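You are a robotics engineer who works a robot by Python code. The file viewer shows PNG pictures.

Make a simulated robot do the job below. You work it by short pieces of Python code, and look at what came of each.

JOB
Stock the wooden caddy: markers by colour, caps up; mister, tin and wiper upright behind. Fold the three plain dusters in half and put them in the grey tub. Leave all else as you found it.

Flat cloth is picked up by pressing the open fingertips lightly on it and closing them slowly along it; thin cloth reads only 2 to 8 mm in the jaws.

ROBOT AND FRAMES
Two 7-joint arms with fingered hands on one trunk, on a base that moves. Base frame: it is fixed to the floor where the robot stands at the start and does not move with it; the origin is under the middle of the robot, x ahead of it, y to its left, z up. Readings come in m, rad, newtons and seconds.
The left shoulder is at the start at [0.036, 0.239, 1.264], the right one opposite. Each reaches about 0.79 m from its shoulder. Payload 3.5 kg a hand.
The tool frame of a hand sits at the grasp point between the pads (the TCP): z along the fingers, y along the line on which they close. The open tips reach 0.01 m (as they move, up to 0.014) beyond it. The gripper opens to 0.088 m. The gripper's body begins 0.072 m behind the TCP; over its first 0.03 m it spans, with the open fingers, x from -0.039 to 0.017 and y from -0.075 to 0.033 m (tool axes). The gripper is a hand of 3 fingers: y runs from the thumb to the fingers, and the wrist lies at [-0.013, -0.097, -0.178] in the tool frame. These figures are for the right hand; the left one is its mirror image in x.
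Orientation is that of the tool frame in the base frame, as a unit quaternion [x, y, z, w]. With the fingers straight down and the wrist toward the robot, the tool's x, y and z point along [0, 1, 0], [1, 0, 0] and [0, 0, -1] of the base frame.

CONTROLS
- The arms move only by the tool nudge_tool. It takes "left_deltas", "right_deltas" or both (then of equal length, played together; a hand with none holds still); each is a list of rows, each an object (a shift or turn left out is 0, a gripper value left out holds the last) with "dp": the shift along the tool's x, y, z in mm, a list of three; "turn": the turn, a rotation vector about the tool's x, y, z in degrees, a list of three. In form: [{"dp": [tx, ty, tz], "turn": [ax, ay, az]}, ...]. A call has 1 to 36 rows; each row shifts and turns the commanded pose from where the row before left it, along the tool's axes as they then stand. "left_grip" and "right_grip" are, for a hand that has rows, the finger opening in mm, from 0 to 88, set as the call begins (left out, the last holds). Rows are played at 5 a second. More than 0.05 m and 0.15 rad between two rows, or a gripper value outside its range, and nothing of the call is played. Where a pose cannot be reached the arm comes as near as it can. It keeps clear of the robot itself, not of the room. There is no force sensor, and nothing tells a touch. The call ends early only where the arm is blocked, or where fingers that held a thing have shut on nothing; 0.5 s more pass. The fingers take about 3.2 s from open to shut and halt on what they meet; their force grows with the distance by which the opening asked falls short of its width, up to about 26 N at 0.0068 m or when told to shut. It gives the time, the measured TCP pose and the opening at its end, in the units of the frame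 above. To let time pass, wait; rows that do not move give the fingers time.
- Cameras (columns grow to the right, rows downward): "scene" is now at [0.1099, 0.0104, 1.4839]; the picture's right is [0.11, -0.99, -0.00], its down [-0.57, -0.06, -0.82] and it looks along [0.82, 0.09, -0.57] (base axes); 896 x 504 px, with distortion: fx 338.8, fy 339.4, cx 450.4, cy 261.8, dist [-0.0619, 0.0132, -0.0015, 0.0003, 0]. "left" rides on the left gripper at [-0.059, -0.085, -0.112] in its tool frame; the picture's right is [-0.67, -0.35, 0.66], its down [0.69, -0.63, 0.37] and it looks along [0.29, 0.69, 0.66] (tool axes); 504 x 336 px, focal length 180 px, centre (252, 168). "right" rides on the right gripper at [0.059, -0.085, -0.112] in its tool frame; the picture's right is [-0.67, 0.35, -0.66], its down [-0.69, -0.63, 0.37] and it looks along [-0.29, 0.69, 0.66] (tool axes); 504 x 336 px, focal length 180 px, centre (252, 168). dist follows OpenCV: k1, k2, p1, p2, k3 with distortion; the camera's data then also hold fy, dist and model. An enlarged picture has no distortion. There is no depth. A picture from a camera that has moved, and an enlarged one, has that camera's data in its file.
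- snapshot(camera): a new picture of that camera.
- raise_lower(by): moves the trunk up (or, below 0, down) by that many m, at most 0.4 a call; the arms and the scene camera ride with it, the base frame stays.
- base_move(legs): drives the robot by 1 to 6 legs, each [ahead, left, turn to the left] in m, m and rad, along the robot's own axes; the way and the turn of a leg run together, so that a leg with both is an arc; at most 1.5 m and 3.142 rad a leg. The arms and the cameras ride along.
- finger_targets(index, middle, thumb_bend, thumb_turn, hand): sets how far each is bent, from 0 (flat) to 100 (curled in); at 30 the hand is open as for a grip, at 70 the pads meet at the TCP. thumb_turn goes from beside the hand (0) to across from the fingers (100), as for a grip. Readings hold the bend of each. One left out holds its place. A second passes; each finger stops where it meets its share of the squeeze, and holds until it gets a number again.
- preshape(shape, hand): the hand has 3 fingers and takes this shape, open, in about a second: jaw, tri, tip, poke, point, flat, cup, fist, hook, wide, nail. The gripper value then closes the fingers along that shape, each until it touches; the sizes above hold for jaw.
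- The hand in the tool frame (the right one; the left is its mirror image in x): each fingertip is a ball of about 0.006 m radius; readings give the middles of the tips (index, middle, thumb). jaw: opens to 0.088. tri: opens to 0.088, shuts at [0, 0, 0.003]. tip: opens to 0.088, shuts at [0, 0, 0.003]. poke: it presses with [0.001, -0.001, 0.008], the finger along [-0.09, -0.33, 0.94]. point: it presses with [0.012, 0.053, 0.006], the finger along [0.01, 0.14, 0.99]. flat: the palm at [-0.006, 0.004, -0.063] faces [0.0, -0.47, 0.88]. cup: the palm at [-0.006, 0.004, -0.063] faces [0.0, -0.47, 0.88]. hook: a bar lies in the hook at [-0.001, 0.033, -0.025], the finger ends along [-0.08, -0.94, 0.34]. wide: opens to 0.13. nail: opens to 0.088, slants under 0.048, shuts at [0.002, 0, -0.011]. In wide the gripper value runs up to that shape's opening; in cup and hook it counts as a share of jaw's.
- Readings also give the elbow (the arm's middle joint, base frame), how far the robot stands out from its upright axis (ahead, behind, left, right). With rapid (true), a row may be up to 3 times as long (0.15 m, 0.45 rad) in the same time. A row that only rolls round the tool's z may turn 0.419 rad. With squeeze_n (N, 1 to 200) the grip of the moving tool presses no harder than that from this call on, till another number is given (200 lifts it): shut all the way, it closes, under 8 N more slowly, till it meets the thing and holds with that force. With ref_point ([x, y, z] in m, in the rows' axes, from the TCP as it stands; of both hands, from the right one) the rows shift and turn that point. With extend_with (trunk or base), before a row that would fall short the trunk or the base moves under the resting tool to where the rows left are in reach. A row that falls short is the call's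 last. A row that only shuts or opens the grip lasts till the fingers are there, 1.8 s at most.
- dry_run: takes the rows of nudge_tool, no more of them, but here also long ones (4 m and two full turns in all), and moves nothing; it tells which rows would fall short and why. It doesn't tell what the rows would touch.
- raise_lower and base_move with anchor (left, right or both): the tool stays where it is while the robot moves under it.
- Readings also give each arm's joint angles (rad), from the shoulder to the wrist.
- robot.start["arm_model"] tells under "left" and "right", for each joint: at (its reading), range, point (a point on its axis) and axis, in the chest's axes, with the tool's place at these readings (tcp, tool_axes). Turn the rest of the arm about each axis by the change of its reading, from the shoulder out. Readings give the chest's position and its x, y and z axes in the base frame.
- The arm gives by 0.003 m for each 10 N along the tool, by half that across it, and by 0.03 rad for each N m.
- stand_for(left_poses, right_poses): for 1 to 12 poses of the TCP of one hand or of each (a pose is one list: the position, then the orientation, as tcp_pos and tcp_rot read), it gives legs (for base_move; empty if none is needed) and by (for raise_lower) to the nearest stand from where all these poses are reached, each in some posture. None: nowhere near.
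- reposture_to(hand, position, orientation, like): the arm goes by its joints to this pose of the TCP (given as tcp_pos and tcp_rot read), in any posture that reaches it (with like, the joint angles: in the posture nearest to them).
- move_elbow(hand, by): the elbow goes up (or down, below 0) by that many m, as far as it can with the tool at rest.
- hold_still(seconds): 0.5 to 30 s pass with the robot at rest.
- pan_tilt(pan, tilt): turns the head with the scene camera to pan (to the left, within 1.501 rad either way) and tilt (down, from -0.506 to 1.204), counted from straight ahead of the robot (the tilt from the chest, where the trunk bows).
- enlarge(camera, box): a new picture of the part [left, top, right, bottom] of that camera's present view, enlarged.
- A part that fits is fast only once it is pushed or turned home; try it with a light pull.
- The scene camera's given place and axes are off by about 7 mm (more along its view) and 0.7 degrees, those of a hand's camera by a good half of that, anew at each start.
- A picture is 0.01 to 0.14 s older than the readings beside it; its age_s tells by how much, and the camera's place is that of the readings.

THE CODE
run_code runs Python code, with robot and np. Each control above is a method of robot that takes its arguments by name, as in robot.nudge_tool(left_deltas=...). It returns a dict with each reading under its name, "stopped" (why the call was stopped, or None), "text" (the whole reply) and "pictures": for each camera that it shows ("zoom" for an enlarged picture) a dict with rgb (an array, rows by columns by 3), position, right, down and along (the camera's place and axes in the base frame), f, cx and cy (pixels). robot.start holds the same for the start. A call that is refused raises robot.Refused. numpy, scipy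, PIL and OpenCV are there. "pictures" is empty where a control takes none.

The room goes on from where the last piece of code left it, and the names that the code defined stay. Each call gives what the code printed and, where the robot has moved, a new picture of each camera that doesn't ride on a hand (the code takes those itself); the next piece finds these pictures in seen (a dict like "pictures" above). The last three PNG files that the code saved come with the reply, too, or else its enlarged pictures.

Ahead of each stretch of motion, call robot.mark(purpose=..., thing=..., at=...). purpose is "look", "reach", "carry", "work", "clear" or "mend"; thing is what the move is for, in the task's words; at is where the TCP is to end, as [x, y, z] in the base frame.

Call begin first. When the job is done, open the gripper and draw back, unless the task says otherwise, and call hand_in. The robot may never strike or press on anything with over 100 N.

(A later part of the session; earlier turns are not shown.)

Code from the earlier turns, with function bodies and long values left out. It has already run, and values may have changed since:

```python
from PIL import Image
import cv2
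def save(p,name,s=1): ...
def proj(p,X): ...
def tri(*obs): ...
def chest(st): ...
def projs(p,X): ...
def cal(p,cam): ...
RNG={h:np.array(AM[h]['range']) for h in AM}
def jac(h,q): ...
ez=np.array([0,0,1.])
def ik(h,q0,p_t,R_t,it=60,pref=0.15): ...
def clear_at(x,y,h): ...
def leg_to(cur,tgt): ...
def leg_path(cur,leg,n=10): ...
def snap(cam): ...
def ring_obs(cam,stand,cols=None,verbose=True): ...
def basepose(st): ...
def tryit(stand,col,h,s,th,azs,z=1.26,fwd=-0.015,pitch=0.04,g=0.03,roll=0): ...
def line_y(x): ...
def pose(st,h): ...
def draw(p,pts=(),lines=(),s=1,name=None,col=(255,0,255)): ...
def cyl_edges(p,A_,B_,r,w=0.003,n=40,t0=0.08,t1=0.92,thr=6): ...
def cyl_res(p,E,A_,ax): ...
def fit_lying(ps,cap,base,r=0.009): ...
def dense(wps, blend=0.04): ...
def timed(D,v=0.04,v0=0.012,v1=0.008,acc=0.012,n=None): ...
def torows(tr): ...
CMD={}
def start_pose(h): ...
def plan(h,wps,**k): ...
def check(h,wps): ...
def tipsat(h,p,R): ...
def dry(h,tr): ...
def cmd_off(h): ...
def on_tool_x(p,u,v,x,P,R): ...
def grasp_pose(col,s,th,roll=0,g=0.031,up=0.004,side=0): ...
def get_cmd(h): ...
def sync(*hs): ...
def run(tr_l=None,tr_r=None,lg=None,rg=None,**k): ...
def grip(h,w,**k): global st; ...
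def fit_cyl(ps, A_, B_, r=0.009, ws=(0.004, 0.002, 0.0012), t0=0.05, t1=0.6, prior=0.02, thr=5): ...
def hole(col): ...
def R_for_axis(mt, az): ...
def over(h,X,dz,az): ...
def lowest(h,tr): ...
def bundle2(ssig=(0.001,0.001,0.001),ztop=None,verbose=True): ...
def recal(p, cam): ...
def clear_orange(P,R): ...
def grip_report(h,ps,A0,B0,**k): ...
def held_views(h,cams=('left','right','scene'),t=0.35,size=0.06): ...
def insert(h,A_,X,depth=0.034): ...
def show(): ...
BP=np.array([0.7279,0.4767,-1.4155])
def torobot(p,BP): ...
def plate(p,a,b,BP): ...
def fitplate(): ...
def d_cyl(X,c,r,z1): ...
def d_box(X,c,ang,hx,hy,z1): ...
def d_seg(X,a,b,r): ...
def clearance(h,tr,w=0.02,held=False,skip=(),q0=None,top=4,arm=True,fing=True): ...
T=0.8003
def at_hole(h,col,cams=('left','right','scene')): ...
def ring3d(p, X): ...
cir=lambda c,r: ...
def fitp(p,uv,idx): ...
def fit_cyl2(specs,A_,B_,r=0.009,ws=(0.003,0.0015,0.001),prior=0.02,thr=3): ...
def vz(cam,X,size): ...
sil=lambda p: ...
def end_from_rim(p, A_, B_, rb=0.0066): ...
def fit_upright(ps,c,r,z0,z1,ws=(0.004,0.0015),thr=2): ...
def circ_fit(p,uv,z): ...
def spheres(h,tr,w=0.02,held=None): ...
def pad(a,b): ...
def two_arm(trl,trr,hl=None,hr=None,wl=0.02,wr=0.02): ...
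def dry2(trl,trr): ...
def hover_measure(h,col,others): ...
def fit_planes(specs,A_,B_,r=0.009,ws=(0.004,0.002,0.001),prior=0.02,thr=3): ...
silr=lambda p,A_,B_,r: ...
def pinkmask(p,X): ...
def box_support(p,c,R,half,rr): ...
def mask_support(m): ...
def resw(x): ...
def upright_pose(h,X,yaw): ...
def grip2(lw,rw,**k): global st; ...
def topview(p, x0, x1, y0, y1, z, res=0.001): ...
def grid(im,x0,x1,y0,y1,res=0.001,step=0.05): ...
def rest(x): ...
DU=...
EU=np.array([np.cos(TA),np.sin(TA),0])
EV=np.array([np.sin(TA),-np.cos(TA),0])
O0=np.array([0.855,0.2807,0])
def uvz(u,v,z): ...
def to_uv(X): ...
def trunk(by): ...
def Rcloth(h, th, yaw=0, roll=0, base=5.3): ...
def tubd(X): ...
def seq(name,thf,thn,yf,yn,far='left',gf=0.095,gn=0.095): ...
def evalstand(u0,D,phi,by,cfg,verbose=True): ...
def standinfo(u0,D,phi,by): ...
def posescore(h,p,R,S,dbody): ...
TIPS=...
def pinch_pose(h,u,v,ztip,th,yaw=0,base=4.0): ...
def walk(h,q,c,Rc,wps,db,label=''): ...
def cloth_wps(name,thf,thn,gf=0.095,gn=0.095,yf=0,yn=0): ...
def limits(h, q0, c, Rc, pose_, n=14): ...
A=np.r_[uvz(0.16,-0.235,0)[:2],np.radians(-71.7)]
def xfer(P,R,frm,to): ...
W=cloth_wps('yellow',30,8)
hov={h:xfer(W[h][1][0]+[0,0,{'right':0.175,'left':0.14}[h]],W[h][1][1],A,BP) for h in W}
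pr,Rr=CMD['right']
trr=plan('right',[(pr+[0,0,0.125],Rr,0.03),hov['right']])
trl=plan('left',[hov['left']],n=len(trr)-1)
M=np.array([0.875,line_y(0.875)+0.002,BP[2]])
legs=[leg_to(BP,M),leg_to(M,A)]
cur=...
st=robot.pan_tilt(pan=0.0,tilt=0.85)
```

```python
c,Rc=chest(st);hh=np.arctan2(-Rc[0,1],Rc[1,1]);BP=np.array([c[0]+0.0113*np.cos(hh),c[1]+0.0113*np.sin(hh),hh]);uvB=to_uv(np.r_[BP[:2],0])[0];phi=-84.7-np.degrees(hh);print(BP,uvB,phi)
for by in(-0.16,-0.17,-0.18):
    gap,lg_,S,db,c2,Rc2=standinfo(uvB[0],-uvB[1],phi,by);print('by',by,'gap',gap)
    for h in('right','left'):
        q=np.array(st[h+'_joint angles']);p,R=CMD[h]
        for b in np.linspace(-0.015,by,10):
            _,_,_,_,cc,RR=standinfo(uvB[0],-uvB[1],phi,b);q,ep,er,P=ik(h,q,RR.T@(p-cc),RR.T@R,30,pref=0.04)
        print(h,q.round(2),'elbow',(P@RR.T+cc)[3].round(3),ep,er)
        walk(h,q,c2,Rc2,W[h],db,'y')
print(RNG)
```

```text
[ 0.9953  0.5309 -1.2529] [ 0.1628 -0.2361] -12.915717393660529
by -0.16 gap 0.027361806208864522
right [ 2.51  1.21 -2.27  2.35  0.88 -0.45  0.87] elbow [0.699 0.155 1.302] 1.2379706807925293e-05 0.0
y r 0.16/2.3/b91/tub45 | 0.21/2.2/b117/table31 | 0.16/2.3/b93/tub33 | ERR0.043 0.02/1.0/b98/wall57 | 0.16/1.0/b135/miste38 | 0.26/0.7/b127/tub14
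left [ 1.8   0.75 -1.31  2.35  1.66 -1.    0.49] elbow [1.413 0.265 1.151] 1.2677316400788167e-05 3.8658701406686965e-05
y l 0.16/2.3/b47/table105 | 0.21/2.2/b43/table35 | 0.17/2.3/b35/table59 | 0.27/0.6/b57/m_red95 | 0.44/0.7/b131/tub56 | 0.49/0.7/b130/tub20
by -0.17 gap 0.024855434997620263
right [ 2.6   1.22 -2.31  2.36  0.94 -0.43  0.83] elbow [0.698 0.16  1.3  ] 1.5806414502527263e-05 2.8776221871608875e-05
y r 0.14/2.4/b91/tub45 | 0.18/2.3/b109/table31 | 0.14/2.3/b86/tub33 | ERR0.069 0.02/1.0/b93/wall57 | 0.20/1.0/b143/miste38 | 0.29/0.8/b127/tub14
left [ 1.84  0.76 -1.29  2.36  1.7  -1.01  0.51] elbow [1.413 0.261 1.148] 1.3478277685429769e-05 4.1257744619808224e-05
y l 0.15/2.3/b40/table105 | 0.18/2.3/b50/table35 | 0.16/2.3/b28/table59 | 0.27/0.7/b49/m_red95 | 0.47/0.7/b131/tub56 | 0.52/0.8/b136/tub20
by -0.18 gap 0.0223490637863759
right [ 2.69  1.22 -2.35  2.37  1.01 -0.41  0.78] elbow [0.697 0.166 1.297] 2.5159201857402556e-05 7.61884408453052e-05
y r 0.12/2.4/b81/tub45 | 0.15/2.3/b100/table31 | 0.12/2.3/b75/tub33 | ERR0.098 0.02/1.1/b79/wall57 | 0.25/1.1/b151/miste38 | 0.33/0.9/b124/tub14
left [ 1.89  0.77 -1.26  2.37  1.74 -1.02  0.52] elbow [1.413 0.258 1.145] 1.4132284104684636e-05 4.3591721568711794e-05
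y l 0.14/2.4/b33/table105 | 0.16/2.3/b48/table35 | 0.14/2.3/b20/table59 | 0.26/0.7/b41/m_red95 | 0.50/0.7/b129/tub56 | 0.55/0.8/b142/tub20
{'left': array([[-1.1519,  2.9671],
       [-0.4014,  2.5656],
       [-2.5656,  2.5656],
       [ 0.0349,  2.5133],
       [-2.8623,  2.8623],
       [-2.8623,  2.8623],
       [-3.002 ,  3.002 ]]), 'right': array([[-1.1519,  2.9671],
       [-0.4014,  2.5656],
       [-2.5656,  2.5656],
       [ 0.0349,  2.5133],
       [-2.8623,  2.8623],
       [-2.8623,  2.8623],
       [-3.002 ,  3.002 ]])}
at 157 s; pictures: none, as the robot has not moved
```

```python
def swivel(h,q,dz,Rc):
    q=np.array(q,float);p0,R0,P,J=jac(h,q);z0=(Rc@P[3])[2]
    for i in range(300):
        p,R,P,J=jac(h,q);z=(Rc@P[3])[2];e=z0+dz-z
        if abs(e)<0.002: break
        n=np.linalg.svd(J)[2][-1];zz=(Rc@jac(h,q+0.01*n)[2][3])[2]
        q=q+0.015*n*np.sign((zz-z)*e);q=ik(h,q,p0,R0,10,pref=0)[0]
    return q
by=-0.17
gap,lg_,S,db,c2,Rc2=standinfo(uvB[0],-uvB[1],phi,by)
def lowered(h,q,p,R,b0,b1,u0=None,D=None,ph=None):
    for b in np.linspace(b0,b1,10):
        _,_,_,_,cc,RR=standinfo(uvB[0],-uvB[1],phi,b);q,ep,er,P=ik(h,q,RR.T@(p-cc),RR.T@R,30,pref=0.04)
    return q,(P@RR.T+cc)[3]
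for h,dzs in(('right',(-0.05,-0.08,-0.11,-0.15,-0.2)),('left',(0,))):
  for dz in dzs:
    q=swivel(h,st[h+'_joint angles'],dz,Rc);q,e=lowered(h,q,*CMD[h],-0.015,by);print(dz,q.round(2),e.round(3))
    for nm in('yellow','white','red'):
        q=walk(h,q,c2,Rc2,cloth_wps(nm,30,8)[h],db,nm[0]);print('    q',q.round(2),(Rc2@jac(h,q)[2][3]+c2).round(3))
```

```text
-0.05 [ 2.12  1.36 -1.73  2.37  1.29 -0.76  0.53] [0.66  0.128 1.221]
y r 0.13/2.4/b98/tub45 | 0.17/2.3/b113/table31 | 0.13/2.3/b93/tub33 | 0.21/1.0/b109/wall57 | 0.37/1.0/b180/miste38 | 0.41/0.8/b139/tub14
    q [ 1.57  0.67 -1.52  0.79  2.39 -0.6  -1.26] [0.818 0.064 1.053]
w r ERR0.004 0.02/0.9/b1/tub-7 | ERR0.051 0.02/1.5/b9/table31 | ERR0.030 0.02/1.5/b-30/table55 | 0.09/1.0/b-21/wall57 | 0.22/1.0/b177/miste38 | 0.28/0.8/b137/tub14
    q [ 1.61  0.67 -1.63  0.79  2.52 -0.57 -1.33] [0.821 0.063 1.061]
r r ERR0.075 0.28/0.2/b138/tub-7 | ERR0.088 0.45/0.3/b113/table31 | ERR0.082 0.46/0.3/b116/table55 | ERR0.055 0.56/0.2/b134/wall57 | 0.69/1.0/b183/miste38 | 0.76/0.8/b142/tub14
    q [ 1.43  0.64 -1.12  0.79  1.99 -0.77 -1.1 ] [0.814 0.07  1.02 ]
-0.08 [ 1.87  1.36 -1.43  2.37  1.37 -0.91  0.47] [0.652 0.117 1.185]
y r 0.13/2.4/b102/tub45 | 0.17/2.3/b118/table31 | 0.13/2.3/b97/tub33 | 0.21/1.0/b112/wall57 | 0.53/1.0/b183/miste38 | 0.58/0.8/b142/tub14
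    q [ 1.5   0.67 -1.35  0.79  2.2  -0.67 -1.18] [0.815 0.066 1.039]
w r 0.62/0.9/b138/tub-7 | 0.69/1.5/b147/table31 | 0.72/1.5/b112/table55 | 0.50/1.0/b109/wall57 | 0.52/1.0/b183/miste38 | 0.57/0.8/b142/tub14
    q [ 1.51  0.67 -1.36  0.79  2.21 -0.67 -1.18] [0.815 0.066 1.04 ]
r r ERR0.075 0.48/0.2/b138/tub-7 | ERR0.088 0.44/0.3/b113/table31 | ERR0.082 0.45/0.3/b116/table55 | ERR0.055 0.55/0.2/b134/wall57 | 0.70/1.0/b183/miste38 | 0.77/0.8/b142/tub14
    q [ 1.42  0.64 -1.11  0.79  1.98 -0.77 -1.1 ] [0.814 0.07  1.019]
-0.11 [ 1.67  1.33 -1.2   2.37  1.43 -1.04  0.45] [0.649 0.11  1.152]
y r 0.13/2.4/b105/tub45 | 0.17/2.3/b119/table31 | 0.13/2.3/b100/tub33 | 0.22/1.0/b115/wall57 | 0.67/1.0/b183/miste38 | 0.73/0.8/b143/tub14
    q [ 1.44  0.64 -1.16  0.79  2.03 -0.75 -1.11] [0.814 0.069 1.023]
w r 0.76/0.9/b146/tub-7 | 0.70/1.5/b147/table31 | 0.72/1.5/b141/table55 | 0.68/1.0/b129/wall57 | 0.70/1.0/b183/miste38 | 0.77/0.8/b142/tub14
    q [ 1.42  0.64 -1.11  0.79  1.98 -0.77 -1.1 ] [0.814 0.07  1.019]
r r ERR0.074 0.47/0.2/b136/tub-7 | ERR0.087 0.43/0.3/b112/table31 | ERR0.082 0.44/0.3/b116/table55 | ERR0.055 0.55/0.2/b135/wall57 | 0.72/1.0/b183/miste38 | 0.78/0.8/b142/tub14
    q [ 1.42  0.63 -1.09  0.79  1.97 -0.78 -1.09] [0.814 0.07  1.018]
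-0.15 [ 1.46  1.27 -0.95  2.36  1.49 -1.2   0.42] [0.651 0.102 1.112]
y r 0.14/2.4/b108/tub45 | 0.18/2.3/b119/table31 | 0.14/2.3/b104/tub33 | 0.22/1.0/b119/wall57 | 0.82/1.0/b186/miste38 | 0.90/0.8/b142/tub14
    q [ 1.37  0.6  -0.93  0.78  1.84 -0.85 -1.06] [0.817 0.074 1.005]
w r 0.70/0.9/b147/tub-7 | 0.66/1.5/b140/table31 | 0.68/1.5/b144/table55 | 0.81/1.0/b141/wall57 | 0.90/1.0/b184/miste38 | 0.97/0.8/b143/m_red11
    q [ 1.33  0.57 -0.8   0.78  1.74 -0.91 -1.05] [0.82  0.077 0.995]
r r ERR0.074 0.47/0.2/b133/tub-7 | ERR0.088 0.44/0.3/b112/table31 | ERR0.082 0.45/0.3/b116/table55 | ERR0.055 0.55/0.2/b134/wall57 | 0.71/1.0/b183/miste38 | 0.77/0.8/b142/tub14
    q [ 1.42  0.64 -1.1   0.79  1.98 -0.77 -1.1 ] [0.814 0.07  1.019]
-0.2 [ 1.26  1.14 -0.7   2.35  1.54 -1.41  0.41] [0.662 0.097 1.061]
y r 0.15/2.3/b112/tub45 | 0.19/2.3/b116/table31 | 0.15/2.3/b109/tub33 | 0.23/1.0/b124/wall57 | 0.99/1.0/b176/miste38 | 0.93/0.8/b141/m_red7
    q [ 1.3   0.53 -0.66  0.78  1.63 -0.98 -1.04] [0.825 0.081 0.984]
w r 0.59/0.9/b127/tub-7 | 0.57/1.5/b118/table31 | 0.58/1.5/b122/table55 | 0.66/1.0/b142/wall57 | 1.12/1.0/b161/miste38 | 0.86/0.8/b139/m_red3
    q [ 1.26  0.46 -0.45  0.78  1.48 -1.08 -1.04] [0.835 0.088 0.97 ]
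r r ERR0.075 0.47/0.2/b130/tub-7 | ERR0.088 0.45/0.3/b113/table31 | ERR0.083 0.46/0.3/b117/table55 | ERR0.056 0.57/0.2/b134/wall57 | 0.68/1.0/b183/miste38 | 0.74/0.8/b143/tub14
    q [ 1.43  0.64 -1.15  0.79  2.01 -0.76 -1.11] [0.814 0.069 1.022]
0 [ 1.84  0.76 -1.29  2.36  1.7  -1.01  0.51] [1.413 0.261 1.148]
y l 0.15/2.3/b40/table105 | 0.18/2.3/b50/table35 | 0.16/2.3/b28/table59 | 0.27/0.7/b49/m_red95 | 0.47/0.7/b131/tub56 | 0.52/0.8/b136/tub20
    q [ 1.55  0.31 -1.2   0.97  2.14 -1.17 -0.75] [1.319 0.224 1.024]
w l 0.13/1.1/b119/tub-9 | 0.14/2.3/b128/table35 | 0.12/2.4/b101/table59 | 0.17/0.7/b106/m_red95 | 0.47/0.7/b131/tub56 | 0.52/0.8/b135/tub20
    q [ 1.55  0.31 -1.19  0.97  2.14 -1.18 -0.75] [1.319 0.224 1.023]
r l 0.39/1.0/b143/tub-6 | 0.42/1.0/b141/table35 | 0.25/1.0/b145/table59 | 0.29/0.7/b126/m_red95 | 0.47/0.7/b131/tub56 | 0.53/0.8/b136/tub20
    q [ 1.55  0.32 -1.21  0.97  2.15 -1.17 -0.76] [1.319 0.224 1.025]
at 157 s; pictures: none, as the robot has not moved
```

```python
robot.mark(purpose='reach',thing='yellow duster',at=[float(x) for x in W['right'][1][0]])
st=robot.move_elbow(hand='right',by=-0.12);show()
st=robot.raise_lower(by=-0.155,anchor='both');show();sync();print(st['text'])
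```

```text
t 157.9 None chest [0.991  0.5416 1.2456] pitch 0.051 out [0.49, 0.25, 0.38, 0.51] travel [-0.321, 0.133]
  left [1.0275, 0.2437, 0.95] elb [1.4, 0.316, 1.197] q [1.335, 0.606, -1.548, 2.103, 1.299, -0.819, 0.23]
  right [1.0446, 0.0562, 0.9864] elb [0.656, 0.1451, 1.207] q [1.124, 1.056, -1.314, 2.103, 0.892, -0.829, 0.363]
t 160.9 None chest [1.0074 0.493  1.0857] pitch 0.222 out [0.49, 0.25, 0.37, 0.53] travel [-0.166, 0.288]
  left [1.0278, 0.2437, 0.951] elb [1.411, 0.261, 1.154] q [1.861, 0.759, -1.288, 2.37, 1.7, -1.002, 0.527]
  right [1.0447, 0.0566, 0.9869] elb [0.649, 0.109, 1.144] q [1.613, 1.326, -1.121, 2.381, 1.452, -1.089, 0.45]
left cmd-meas mm [ 1.   0.2 -1.1] deg [ 0.01  0.06 -0.07]
right cmd-meas mm [ 0.4 -0.3 -0.6] deg [0.13 0.01 0.04]
time: 160.9
left_tcp_pos: [1.0278, 0.2437, 0.951]
left_tcp_rot: [0.729, -0.681, 0.047, 0.051]
left_width: 0.0483
left_shape: jaw
left_bend: [48.0, 48.0, 50.0, 99.0]
left_fingertips: [[-0.0044, 0.0315, 0.0032], [0.0097, 0.0313, 0.0035], [-0.0004, -0.0323, 0.0012]]
left_joint angles: [1.861, 0.759, -1.288, 2.37, 1.7, -1.002, 0.527]
left_elbow: [1.411, 0.261, 1.154]
right_tcp_pos: [1.0447, 0.0566, 0.9869]
right_tcp_rot: [0.664, 0.701, -0.161, 0.204]
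right_width: 0.0464
right_shape: jaw
right_bend: [49.0, 48.0, 50.0, 100.0]
right_fingertips: [[0.0051, 0.0304, 0.0039], [-0.0092, 0.0298, 0.0031], [-0.0007, -0.0307, 0.0018]]
right_joint angles: [1.613, 1.326, -1.121, 2.381, 1.452, -1.089, 0.45]
right_elbow: [0.649, 0.109, 1.144]
trunk travel left (down, up): [-0.166, 0.288]
robot x, y, heading: [0.9974, 0.5312, -1.254]
stands out: [0.49, 0.25, 0.37, 0.53]
chest position: [1.0074, 0.493, 1.0857]
chest axes: [[0.305, -0.9266, -0.22], [0.9499, 0.3125, 0.0007], [0.0681, -0.2092, 0.9755]]
head pan, tilt: [0.002, 0.85]
at 161 s; pictures: scene
```

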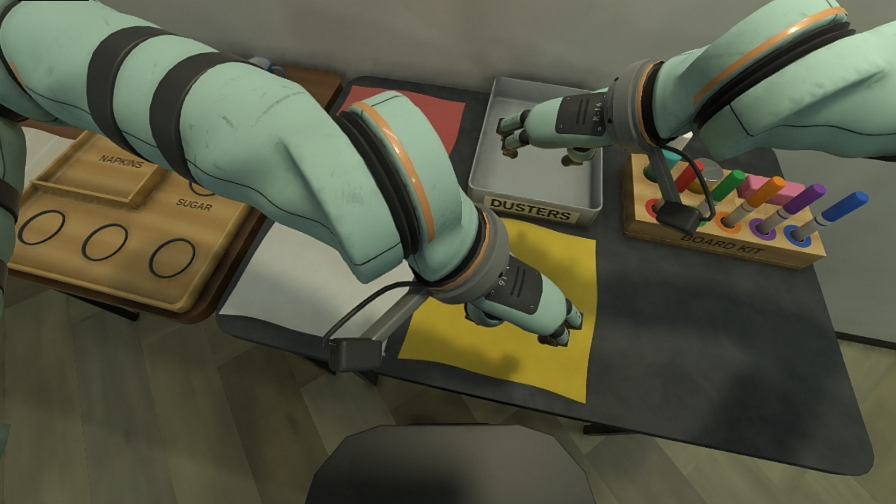

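```python
def uvview(p,u0,u1,v0,v1,z,res=0.0005):
    # table-frame top view: +u to the left, +v up
    us=np.arange(u1,u0,-res);vs=np.arange(v1,v0,-res);G=np.stack(np.meshgrid(us,vs),-1).reshape(-1,2)
    X=O0+G[:,:1]*EU+G[:,1:]*EV+ez*z;uv=projs(p,X);bad=((X-p['position'])@p['along'])<0.02;uv[bad]=-10
    uv=uv.reshape(len(vs),len(us),2).astype(np.float32)
    im=cv2.remap(np.asarray(p['rgb']).astype(np.uint8),uv[...,0],uv[...,1],cv2.INTER_LINEAR)
    return im
def uvgrid(im,u0,u1,v0,v1,res=0.0005,step=0.05):
    im=im.copy()
    for u in np.arange(np.ceil(u0/step)*step,u1,step):
        for v in np.arange(np.ceil(v0/step)*step,v1,step): cv2.circle(im,(int(round((u1-u)/res)),int(round((v1-v)/res))),2,(0,255,255),-1)
        cv2.putText(im,'%.2f'%u,(int((u1-u)/res)-14,10),0,0.4,(0,255,255),1)
    for v in np.arange(np.ceil(v0/step)*step,v1,step): cv2.putText(im,'%.2f'%v,(0,int((v1-v)/res)+4),0,0.4,(0,255,255),1)
    return im
P3={c_:cal(snap(c_),c_) for c_ in('scene','left','right')}
bx=(0.0,0.33,-0.01,0.32)
ims=[uvgrid(uvview(P3[c_],*bx,T+0.002,0.00066),*bx,0.00066) for c_ in P3]
Image.fromarray(np.hstack(ims)).save('tv.png')
Image.fromarray(np.hstack([P3['left']['rgb'],P3['right']['rgb']]).astype(np.uint8)).resize((1512,504)).save('hc.png')
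print(to_uv(DU['yellow']))
```

```text
[[0.036  0.2722]
 [0.2856 0.2773]
 [0.2929 0.0259]
 [0.0433 0.0208]]
at 161 s; pictures: tv.png, hc.png
```

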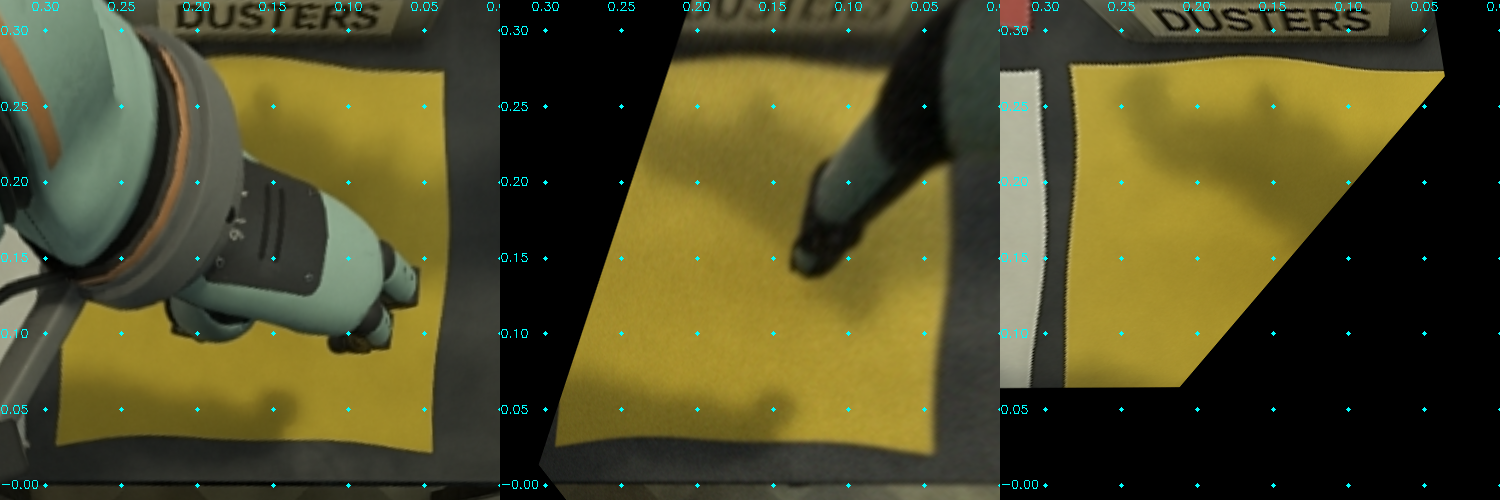

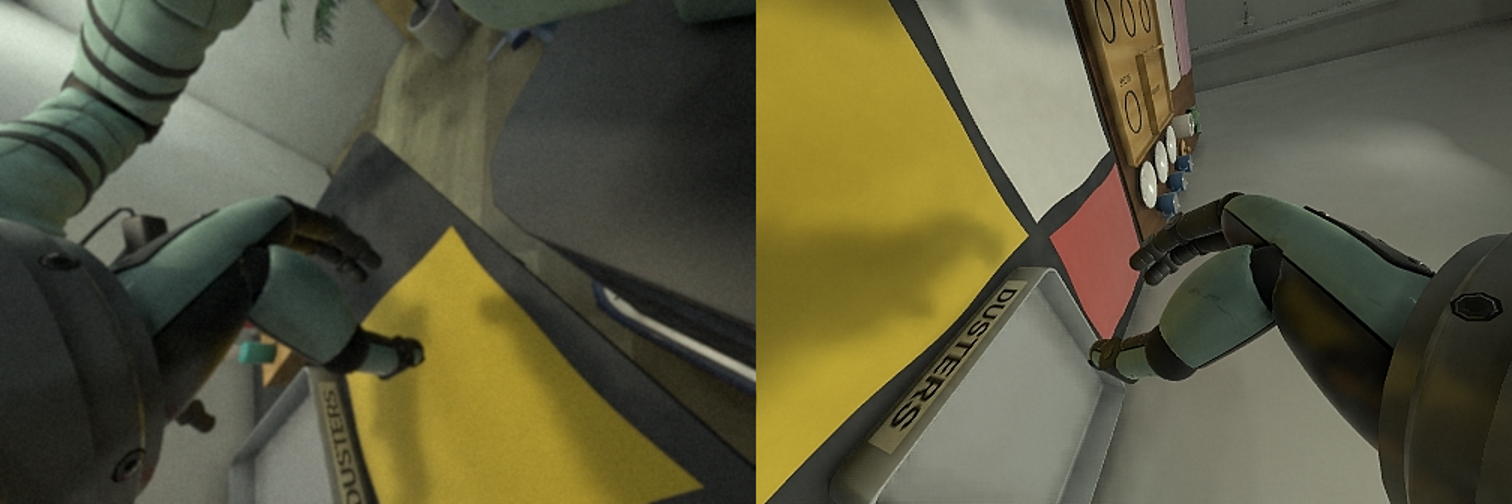

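```python
GP={'right':pinch_pose('right',0.160,0.247,0.807,30,base=3.4),'left':pinch_pose('left',0.1665,0.060,0.807,8,base=3.4)}
for h in GP: print(h,GP[h][0],tipsat(h,*GP[h]).round(4))
trr=plan('right',[(GP['right'][0]+[0,0,0.04],GP['right'][1]),GP['right']],v1=0.004)
trl=plan('left',[(GP['left'][0]+[0,0,0.04],GP['left'][1]),GP['left']],v1=0.004,n=len(trr)-1)
clearance('right',trr,0.05);clearance('left',trl,0.05);two_arm(trl,trr,wl=0.05,wr=0.05);print(dry2(trl,trr))
print(np.round([t[0][2] for t in trr],3),np.round([t[0][2] for t in trl],3))
```

```text
right [1.0369 0.051  0.8108] [[1.0674 0.0553 0.8062]
 [1.0671 0.0433 0.814 ]
 [1.0065 0.0477 0.8083]]
left [1.0263 0.2368 0.8103] [[0.9946 0.2388 0.8069]
 [0.9957 0.2248 0.8086]
 [1.0586 0.2389 0.8086]]
right rows 8 ikerr 0.000 marg 0.13 [('table', 1, 'ttip', 8), ('tub', 30, 'mtip', 6), ('m_red', 106, 'fore', 8), ('m_green', 112, 'fore', 8)]
left rows 8 ikerr 0.000 marg 0.15 [('table', 1, 'ttip', 8), ('tray', 114, 'elbow', 8), ('tub', 211, 'flange', 8), ('caddy', 255, 'mPIP', 8)]
arm-arm mm 64 row 8 of 8
True
[0.986 0.972 0.947 0.911 0.877 0.85  0.83  0.817 0.811] [0.95  0.938 0.918 0.889 0.863 0.842 0.826 0.815 0.81 ]
at 161 s; pictures: scene
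```

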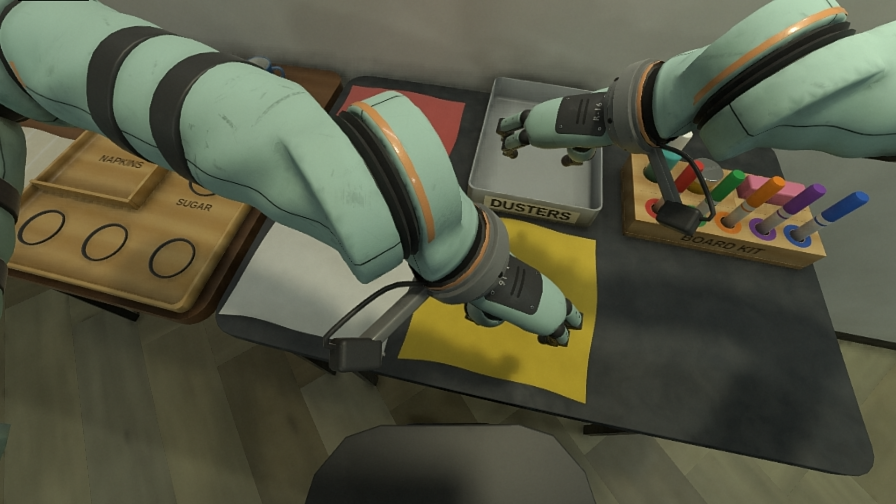

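```python
for h in TIPS: TIPS[h][2,2]=0.0018;TIPS[h][0,2]=0.0032
GP={'right':pinch_pose('right',0.160,0.247,0.807,30,base=3.4),'left':pinch_pose('left',0.1665,0.060,0.807,8,base=3.4)}
trr=plan('right',[(GP['right'][0]+[0,0,0.04],GP['right'][1]),GP['right']],v1=0.004)
trl=plan('left',[(GP['left'][0]+[0,0,0.04],GP['left'][1]),GP['left']],v1=0.004,n=len(trr)-1)
robot.mark(purpose='reach',thing='yellow duster',at=[float(x) for x in GP['right'][0]])
run(trl,trr)
for h in GP: print(h,tipsat(h,*pose(st,h)).round(4),st[h+'_fingertips'],to_uv(tipsat(h,*pose(st,h))).round(4).tolist())
def hands(name='hc.png',box=None):
    ims=[]
    for h in('left','right'):
        ims.append(cv2.resize(np.asarray(snap(h)['rgb']).astype(np.uint8),(756,504),interpolation=cv2.INTER_CUBIC))
    Image.fromarray(np.hstack(ims)).save(name)
hands()
```

```text
t 162.9 rows 8 stopped None chest [1.0074, 0.4936, 1.0858]
  left [1.026  0.2369 0.8108] err mm [-0.4  0.1  0.9] deg [ 0.11 -0.31 -0.27] w 0.0483 elb [1.411, 0.263, 1.029] q [1.491, 0.639, -1.492, 2.271, 1.218, -0.948, 0.459]
  right [1.0365 0.0517 0.8111] err mm [-0.4  0.7  0.6] deg [-0.04  0.18 -0.14] w 0.0464 elb [0.644, 0.116, 1.021] q [1.112, 1.159, -1.216, 2.288, 0.766, -0.932, 0.478]
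  ! ["left joints allow a turn about the tool's z of: [1.92, -1.745]", "right joints allow a turn about the tool's z of: [1.047, -3.142]"]
right [[1.067  0.0559 0.8068]
 [1.0666 0.0439 0.8146]
 [1.0064 0.0475 0.808 ]] [[0.0051, 0.0304, 0.0039], [-0.0092, 0.0298, 0.0031], [-0.0014, -0.0304, 0.0025]] [[0.1903, 0.2434], [0.1889, 0.2554], [0.1292, 0.2462]]
left [[0.9942 0.2391 0.8079]
 [0.9952 0.2251 0.8096]
 [1.0582 0.2389 0.8086]] [[-0.0044, 0.0315, 0.0032], [0.0097, 0.0313, 0.0035], [-0.0004, -0.0323, 0.0012]] [[0.1348, 0.0543], [0.1345, 0.0683], [0.1985, 0.0604]]
at 163 s; pictures: scene, hc.png
```

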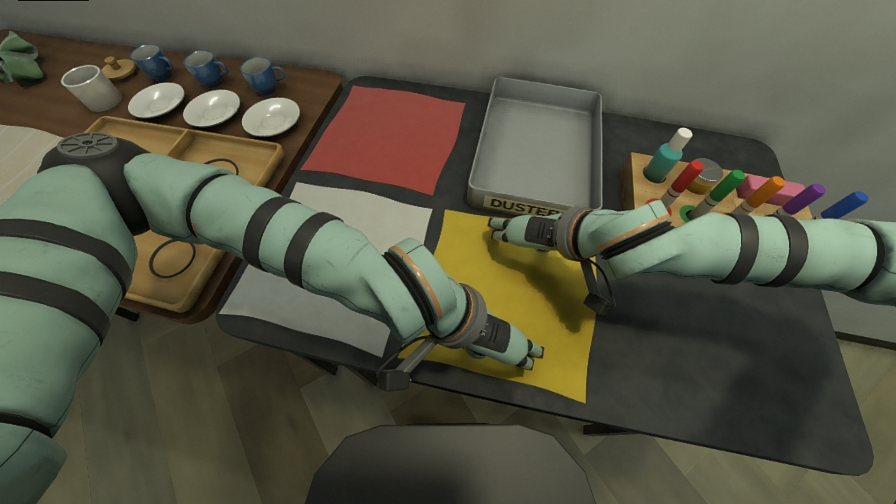

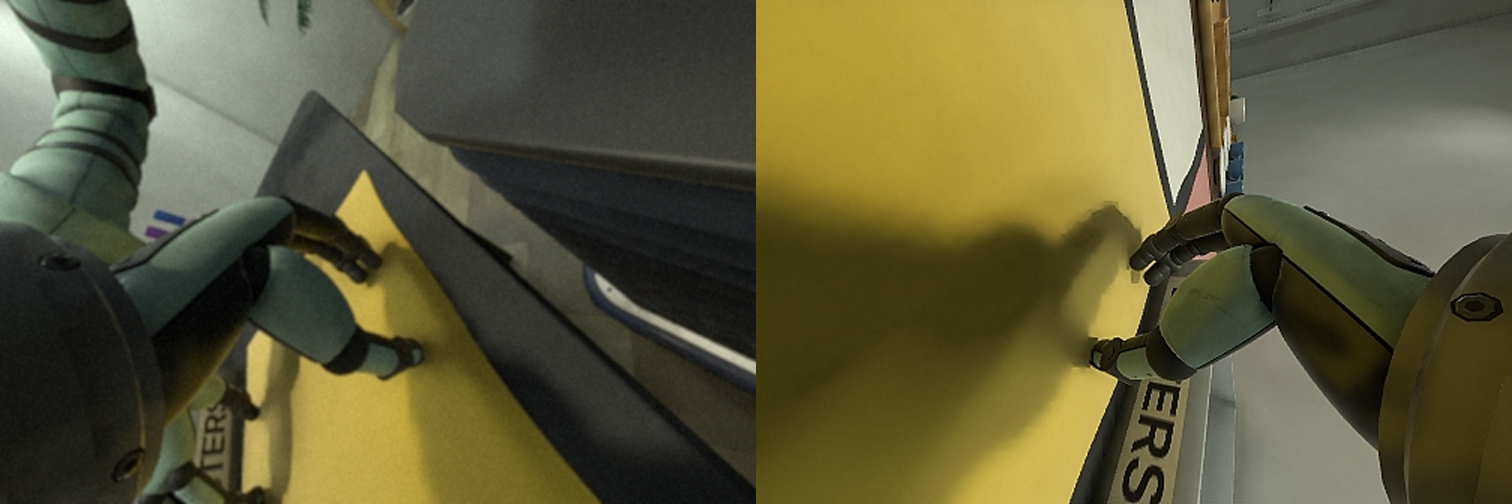

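```python
def tipzoom(name='tz.png',size=0.06,cams=(('left','left'),('right','right'),('left','right'))):
    ims=[]
    for cam,h in cams:
        z=vz(cam,pose(st,h)[0],size);ims.append(cv2.resize(np.asarray(z['rgb']).astype(np.uint8),(500,500)))
    Image.fromarray(np.hstack(ims)).save(name)
tipzoom()
```

```text
at 163 s; pictures: tz.png
```

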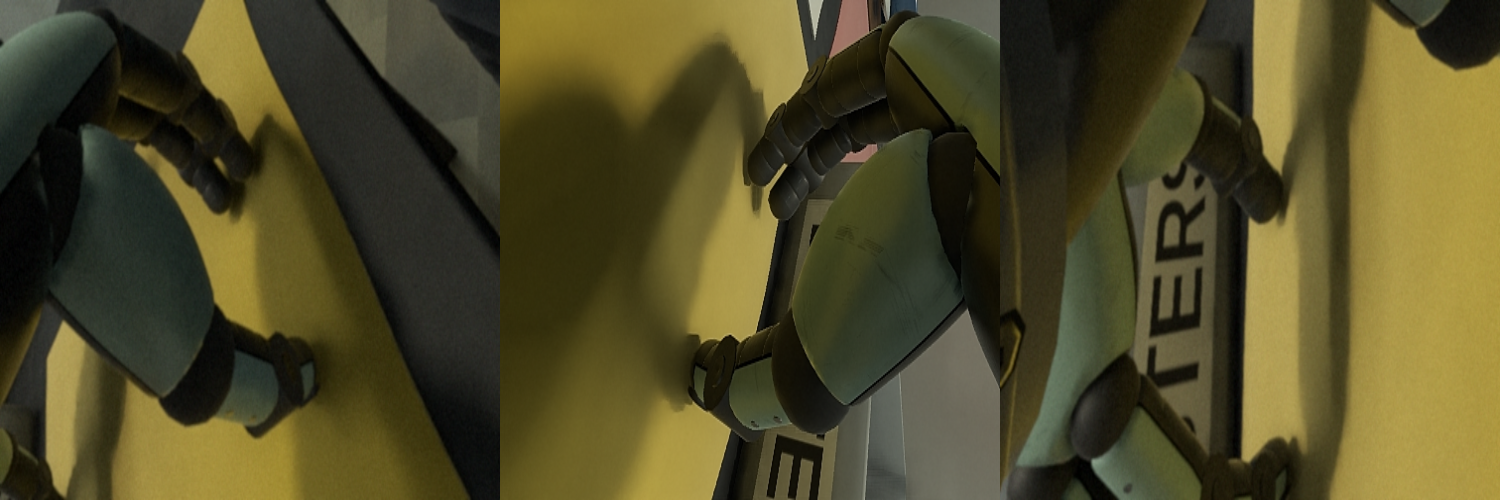

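```python
robot.mark(purpose='work',thing='yellow duster',at=[float(x) for x in GP['right'][0]])
tl=[CMD['left'],(CMD['left'][0]-[0,0,0.002],CMD['left'][1])];tr_=[CMD['right'],(CMD['right'][0]-[0,0,0.0015],CMD['right'][1])]
run(tl,tr_)
for h in GP: print(h,tipsat(h,*pose(st,h))[:,2].round(4),st[h+'_fingertips'])
grip2(0,0,squeeze_n=14)
tipzoom()
```

```text
t 163.6 rows 1 stopped None chest [1.0072, 0.4947, 1.0859]
  left [1.0258 0.2377 0.8111] err mm [-0.6  0.9  3.2] deg [ 0.12 -0.63 -0.08] w 0.0502 elb [1.41, 0.262, 1.03] q [1.496, 0.635, -1.494, 2.269, 1.222, -0.953, 0.463]
  right [1.037  0.0523 0.811 ] err mm [0.1 1.3 2. ] deg [-0.02  0.36 -0.11] w 0.048 elb [0.645, 0.115, 1.021] q [1.114, 1.155, -1.218, 2.286, 0.768, -0.935, 0.476]
  ! ["left joints allow a turn about the tool's z of: [1.92, -1.745]", "right joints allow a turn about the tool's z of: [1.047, -3.142]"]
right [0.8066 0.8144 0.8086] [[0.0051, 0.0304, 0.0039], [-0.0092, 0.0298, 0.0031], [-0.0019, -0.0311, 0.002]]
left [0.8081 0.8097 0.8078] [[-0.0044, 0.0315, 0.0032], [0.0097, 0.0313, 0.0035], [0.0009, -0.0306, 0.0027]]
grip t 166.9 stopped in row 1 (right hand): the held thing left the tool; the commanded pose is now the measured one
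  left w 0.0026 tips [[-0.0046, 0.003, 0.002], [0.0093, -0.0058, 0.0014], [0.0004, -0.0085, -0.0003]] off [-0.9 -0.9  2.9]
  right w 0.0048 tips [[0.0042, 0.0071, 0.0008], [-0.0084, -0.0067, 0.0001], [0.0022, -0.0005, -0.0025]] off [0.  0.1 1.4]
at 167 s; pictures: scene, tz.png
```

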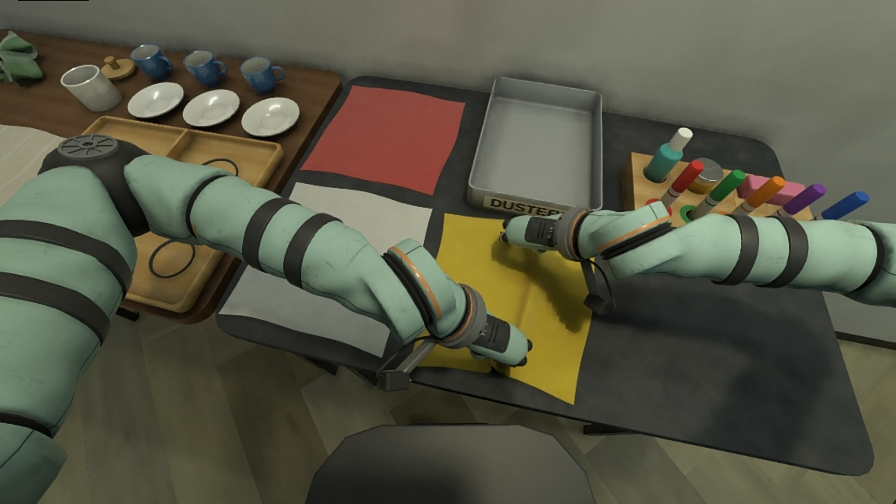

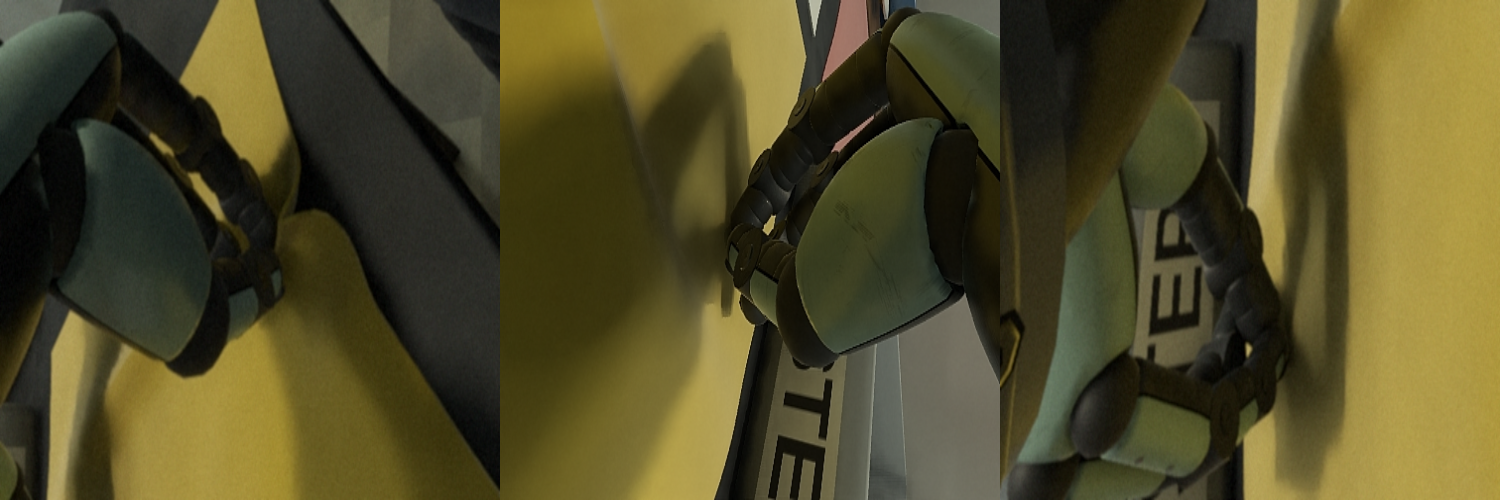

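```python
print(st['text']);sync()
P3={c_:cal(snap(c_),c_) for c_ in('scene','left','right')}
ims=[uvgrid(uvview(P3[c_],*bx,T+0.002,0.00066),*bx,0.00066) for c_ in P3]
Image.fromarray(np.hstack(ims)).save('tv.png')
tipzoom(size=0.03)
z=vz('scene',uvz(0.165,0.15,T),0.17);save(z,'sz.png')
for h in GP: print(h,tipsat(h,*pose(st,h)).round(4))
```

```text
time: 166.9
left_tcp_pos: [1.0255, 0.2359, 0.8108]
left_tcp_rot: [0.726, -0.684, 0.039, 0.061]
left_width: 0.0026
left_shape: jaw
left_bend: [71.0, 74.0, 63.0, 100.0]
left_fingertips: [[-0.0046, 0.003, 0.002], [0.0093, -0.0058, 0.0014], [0.0004, -0.0085, -0.0003]]
left_joint angles: [1.487, 0.641, -1.491, 2.272, 1.21, -0.946, 0.459]
left_elbow: [1.412, 0.263, 1.028]
right_tcp_pos: [1.0369, 0.0511, 0.8104]
right_tcp_rot: [0.668, 0.697, -0.156, 0.208]
right_width: 0.0048
right_shape: jaw
right_bend: [71.0, 74.0, 67.0, 100.0]
right_fingertips: [[0.0042, 0.0071, 0.0008], [-0.0084, -0.0067, 0.0001], [0.0022, -0.0005, -0.0025]]
right_joint angles: [1.107, 1.159, -1.213, 2.288, 0.756, -0.923, 0.476]
right_elbow: [0.643, 0.116, 1.02]
left joints allow a turn about the tool's z of: [1.92, -1.745]
right joints allow a turn about the tool's z of: [1.047, -3.142]
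trunk travel left (down, up): [-0.167, 0.288]
robot x, y, heading: [0.9974, 0.5312, -1.254]
stands out: [0.48, 0.25, 0.38, 0.53]
chest position: [1.0073, 0.4927, 1.0856]
chest axes: [[0.3049, -0.9265, -0.2203], [0.9499, 0.3124, 0.0009], [0.068, -0.2096, 0.9754]]
head pan, tilt: [0.002, 0.85]
stopped in row 1 (right hand): the held thing left the tool; the commanded pose is now the measured one
left cmd-meas mm [-0.4  1.2 -0.7] deg [-0.07 -0.08  0.01]
right cmd-meas mm [ 0.3 -2.6 -3.3] deg [-0.14  0.05  0.06]
right [[1.044  0.0548 0.808 ]
 [1.0304 0.0434 0.8141]
 [1.0362 0.0542 0.8114]]
left [[1.0222 0.24   0.8083]
 [1.0318 0.2268 0.8105]
 [1.034  0.236  0.8109]]
at 168 s; pictures: scene, tv.png, tz.png, sz.png
```

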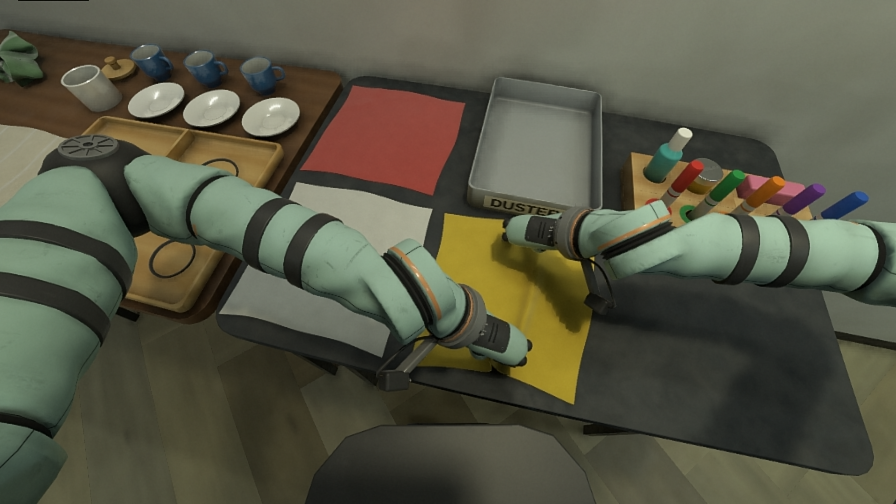

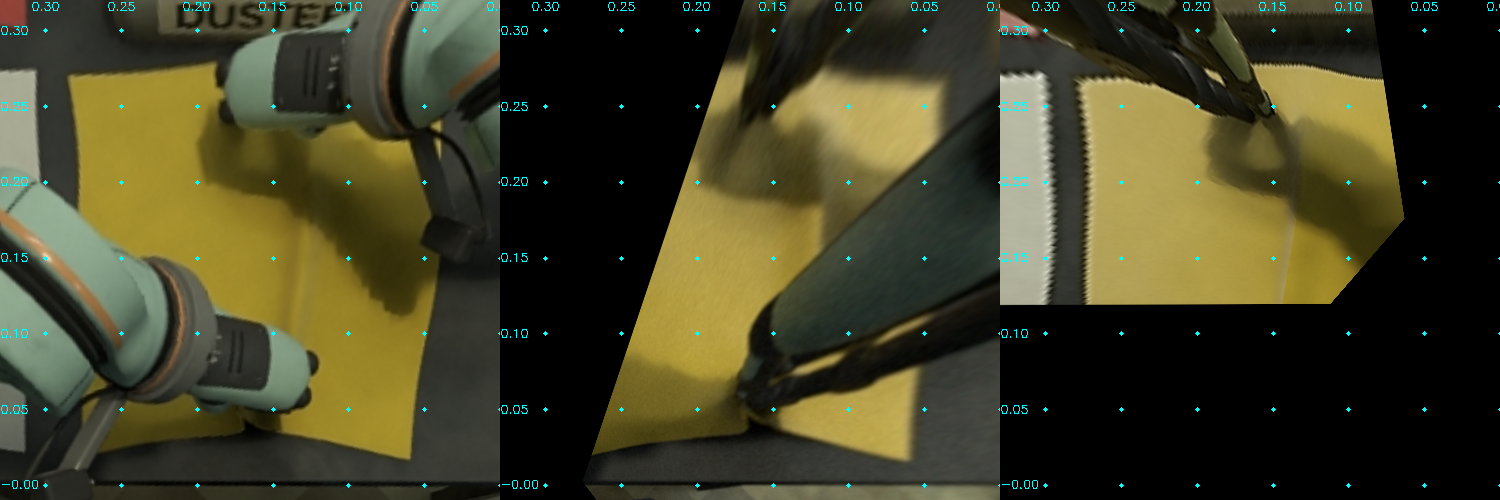

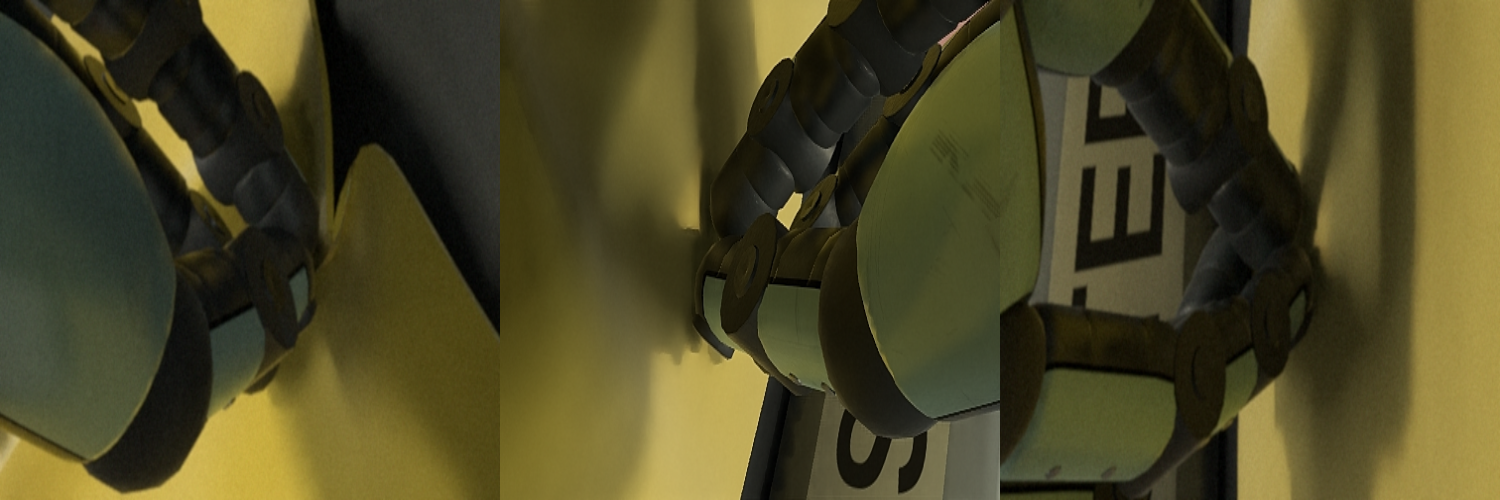

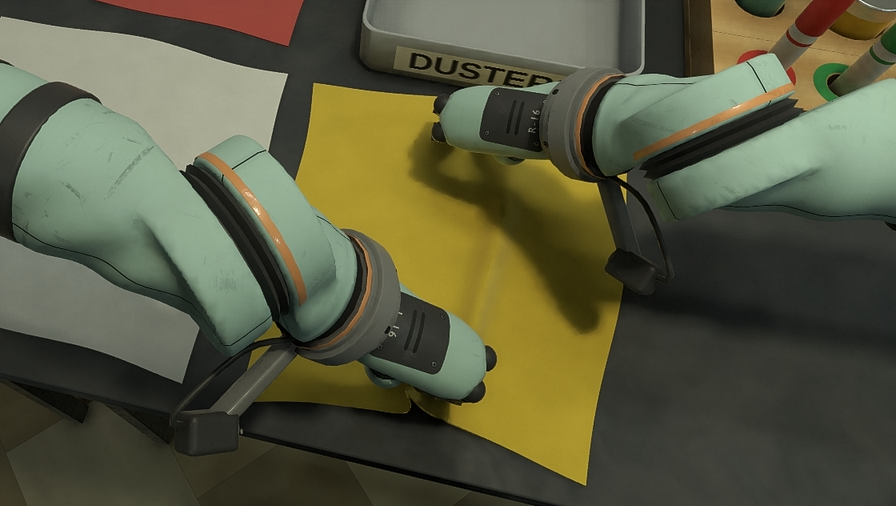

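```python
Xn=uvz(0.166,0.038,0.808)
za=vz('scene',Xn,0.035);zb=vz('left',Xn,0.03)
def gain(im,g=2.2): return np.clip(np.asarray(im).astype(float)*g,0,255).astype(np.uint8)
def axes(p,X,L=0.01,g=2.0):
    im=np.ascontiguousarray(gain(p['rgb'],g));f=lambda Y:tuple(int(round(v)) for v in proj(p,Y))
    for d,col in((EU,(255,0,0)),(EV,(0,255,0)),(ez,(0,0,255))): cv2.line(im,f(X),f(X+d*L),col,1)
    return im
Image.fromarray(axes(za,uvz(0.166,0.02,T))).save('a.png');Image.fromarray(axes(zb,uvz(0.166,0.02,T))).save('b.png');print(za['rgb'].shape,zb['rgb'].shape)
```

```text
(506, 896, 3) (336, 504, 3)
at 168 s; pictures: a.png, b.png
```

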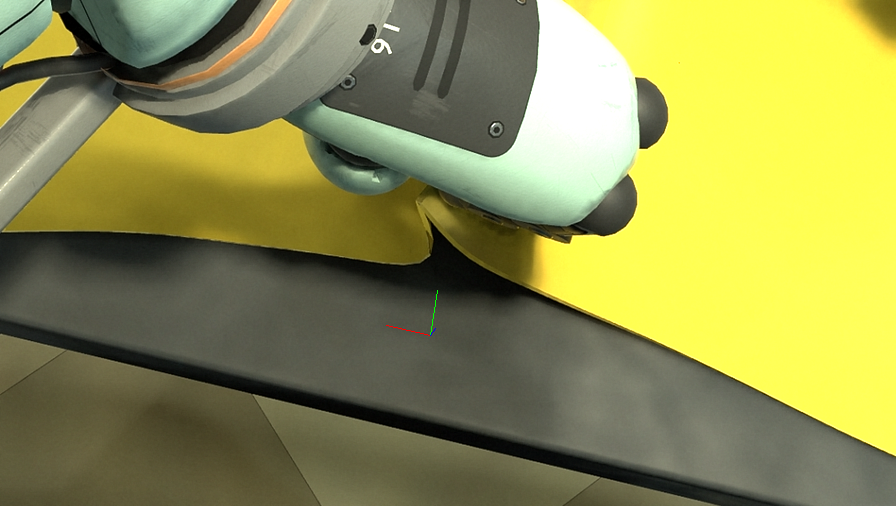

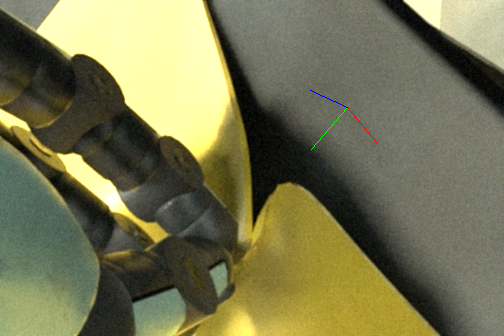

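```python
for a,b in(((427,203),(250,240)),((425,262),(290,183))):
    X,e=tri((za,*a),(zb,*b));print(to_uv(X).round(4),X[2].round(4),e.round(4))
for h in GP: print(h,np.c_[to_uv(tipsat(h,*pose(st,h))),tipsat(h,*pose(st,h))[:,2]].round(4).tolist())
zc=vz('left',uvz(0.166,0.058,0.808),0.018);Image.fromarray(gain(zc['rgb'],2.5)).resize((1008,672),Image.LANCZOS).save('a.png')
zc=vz('right',uvz(0.15,0.16,0.803),0.06);Image.fromarray(gain(zc['rgb'],1.3)).resize((1008,672),Image.LANCZOS).save('b.png')
hands()
```

```text
[[0.1717 0.0484]] 0.8036 [0.0004 0.0004]
[[0.17   0.0354]] 0.8035 [0.0005 0.0005]
right [[0.1673, 0.2424, 0.808], [0.1527, 0.2525, 0.8141], [0.1595, 0.2422, 0.8114]]
left [[0.1627, 0.056, 0.8083], [0.1711, 0.07, 0.8105], [0.1741, 0.061, 0.8109]]
at 168 s; pictures: a.png, b.png, hc.png
```

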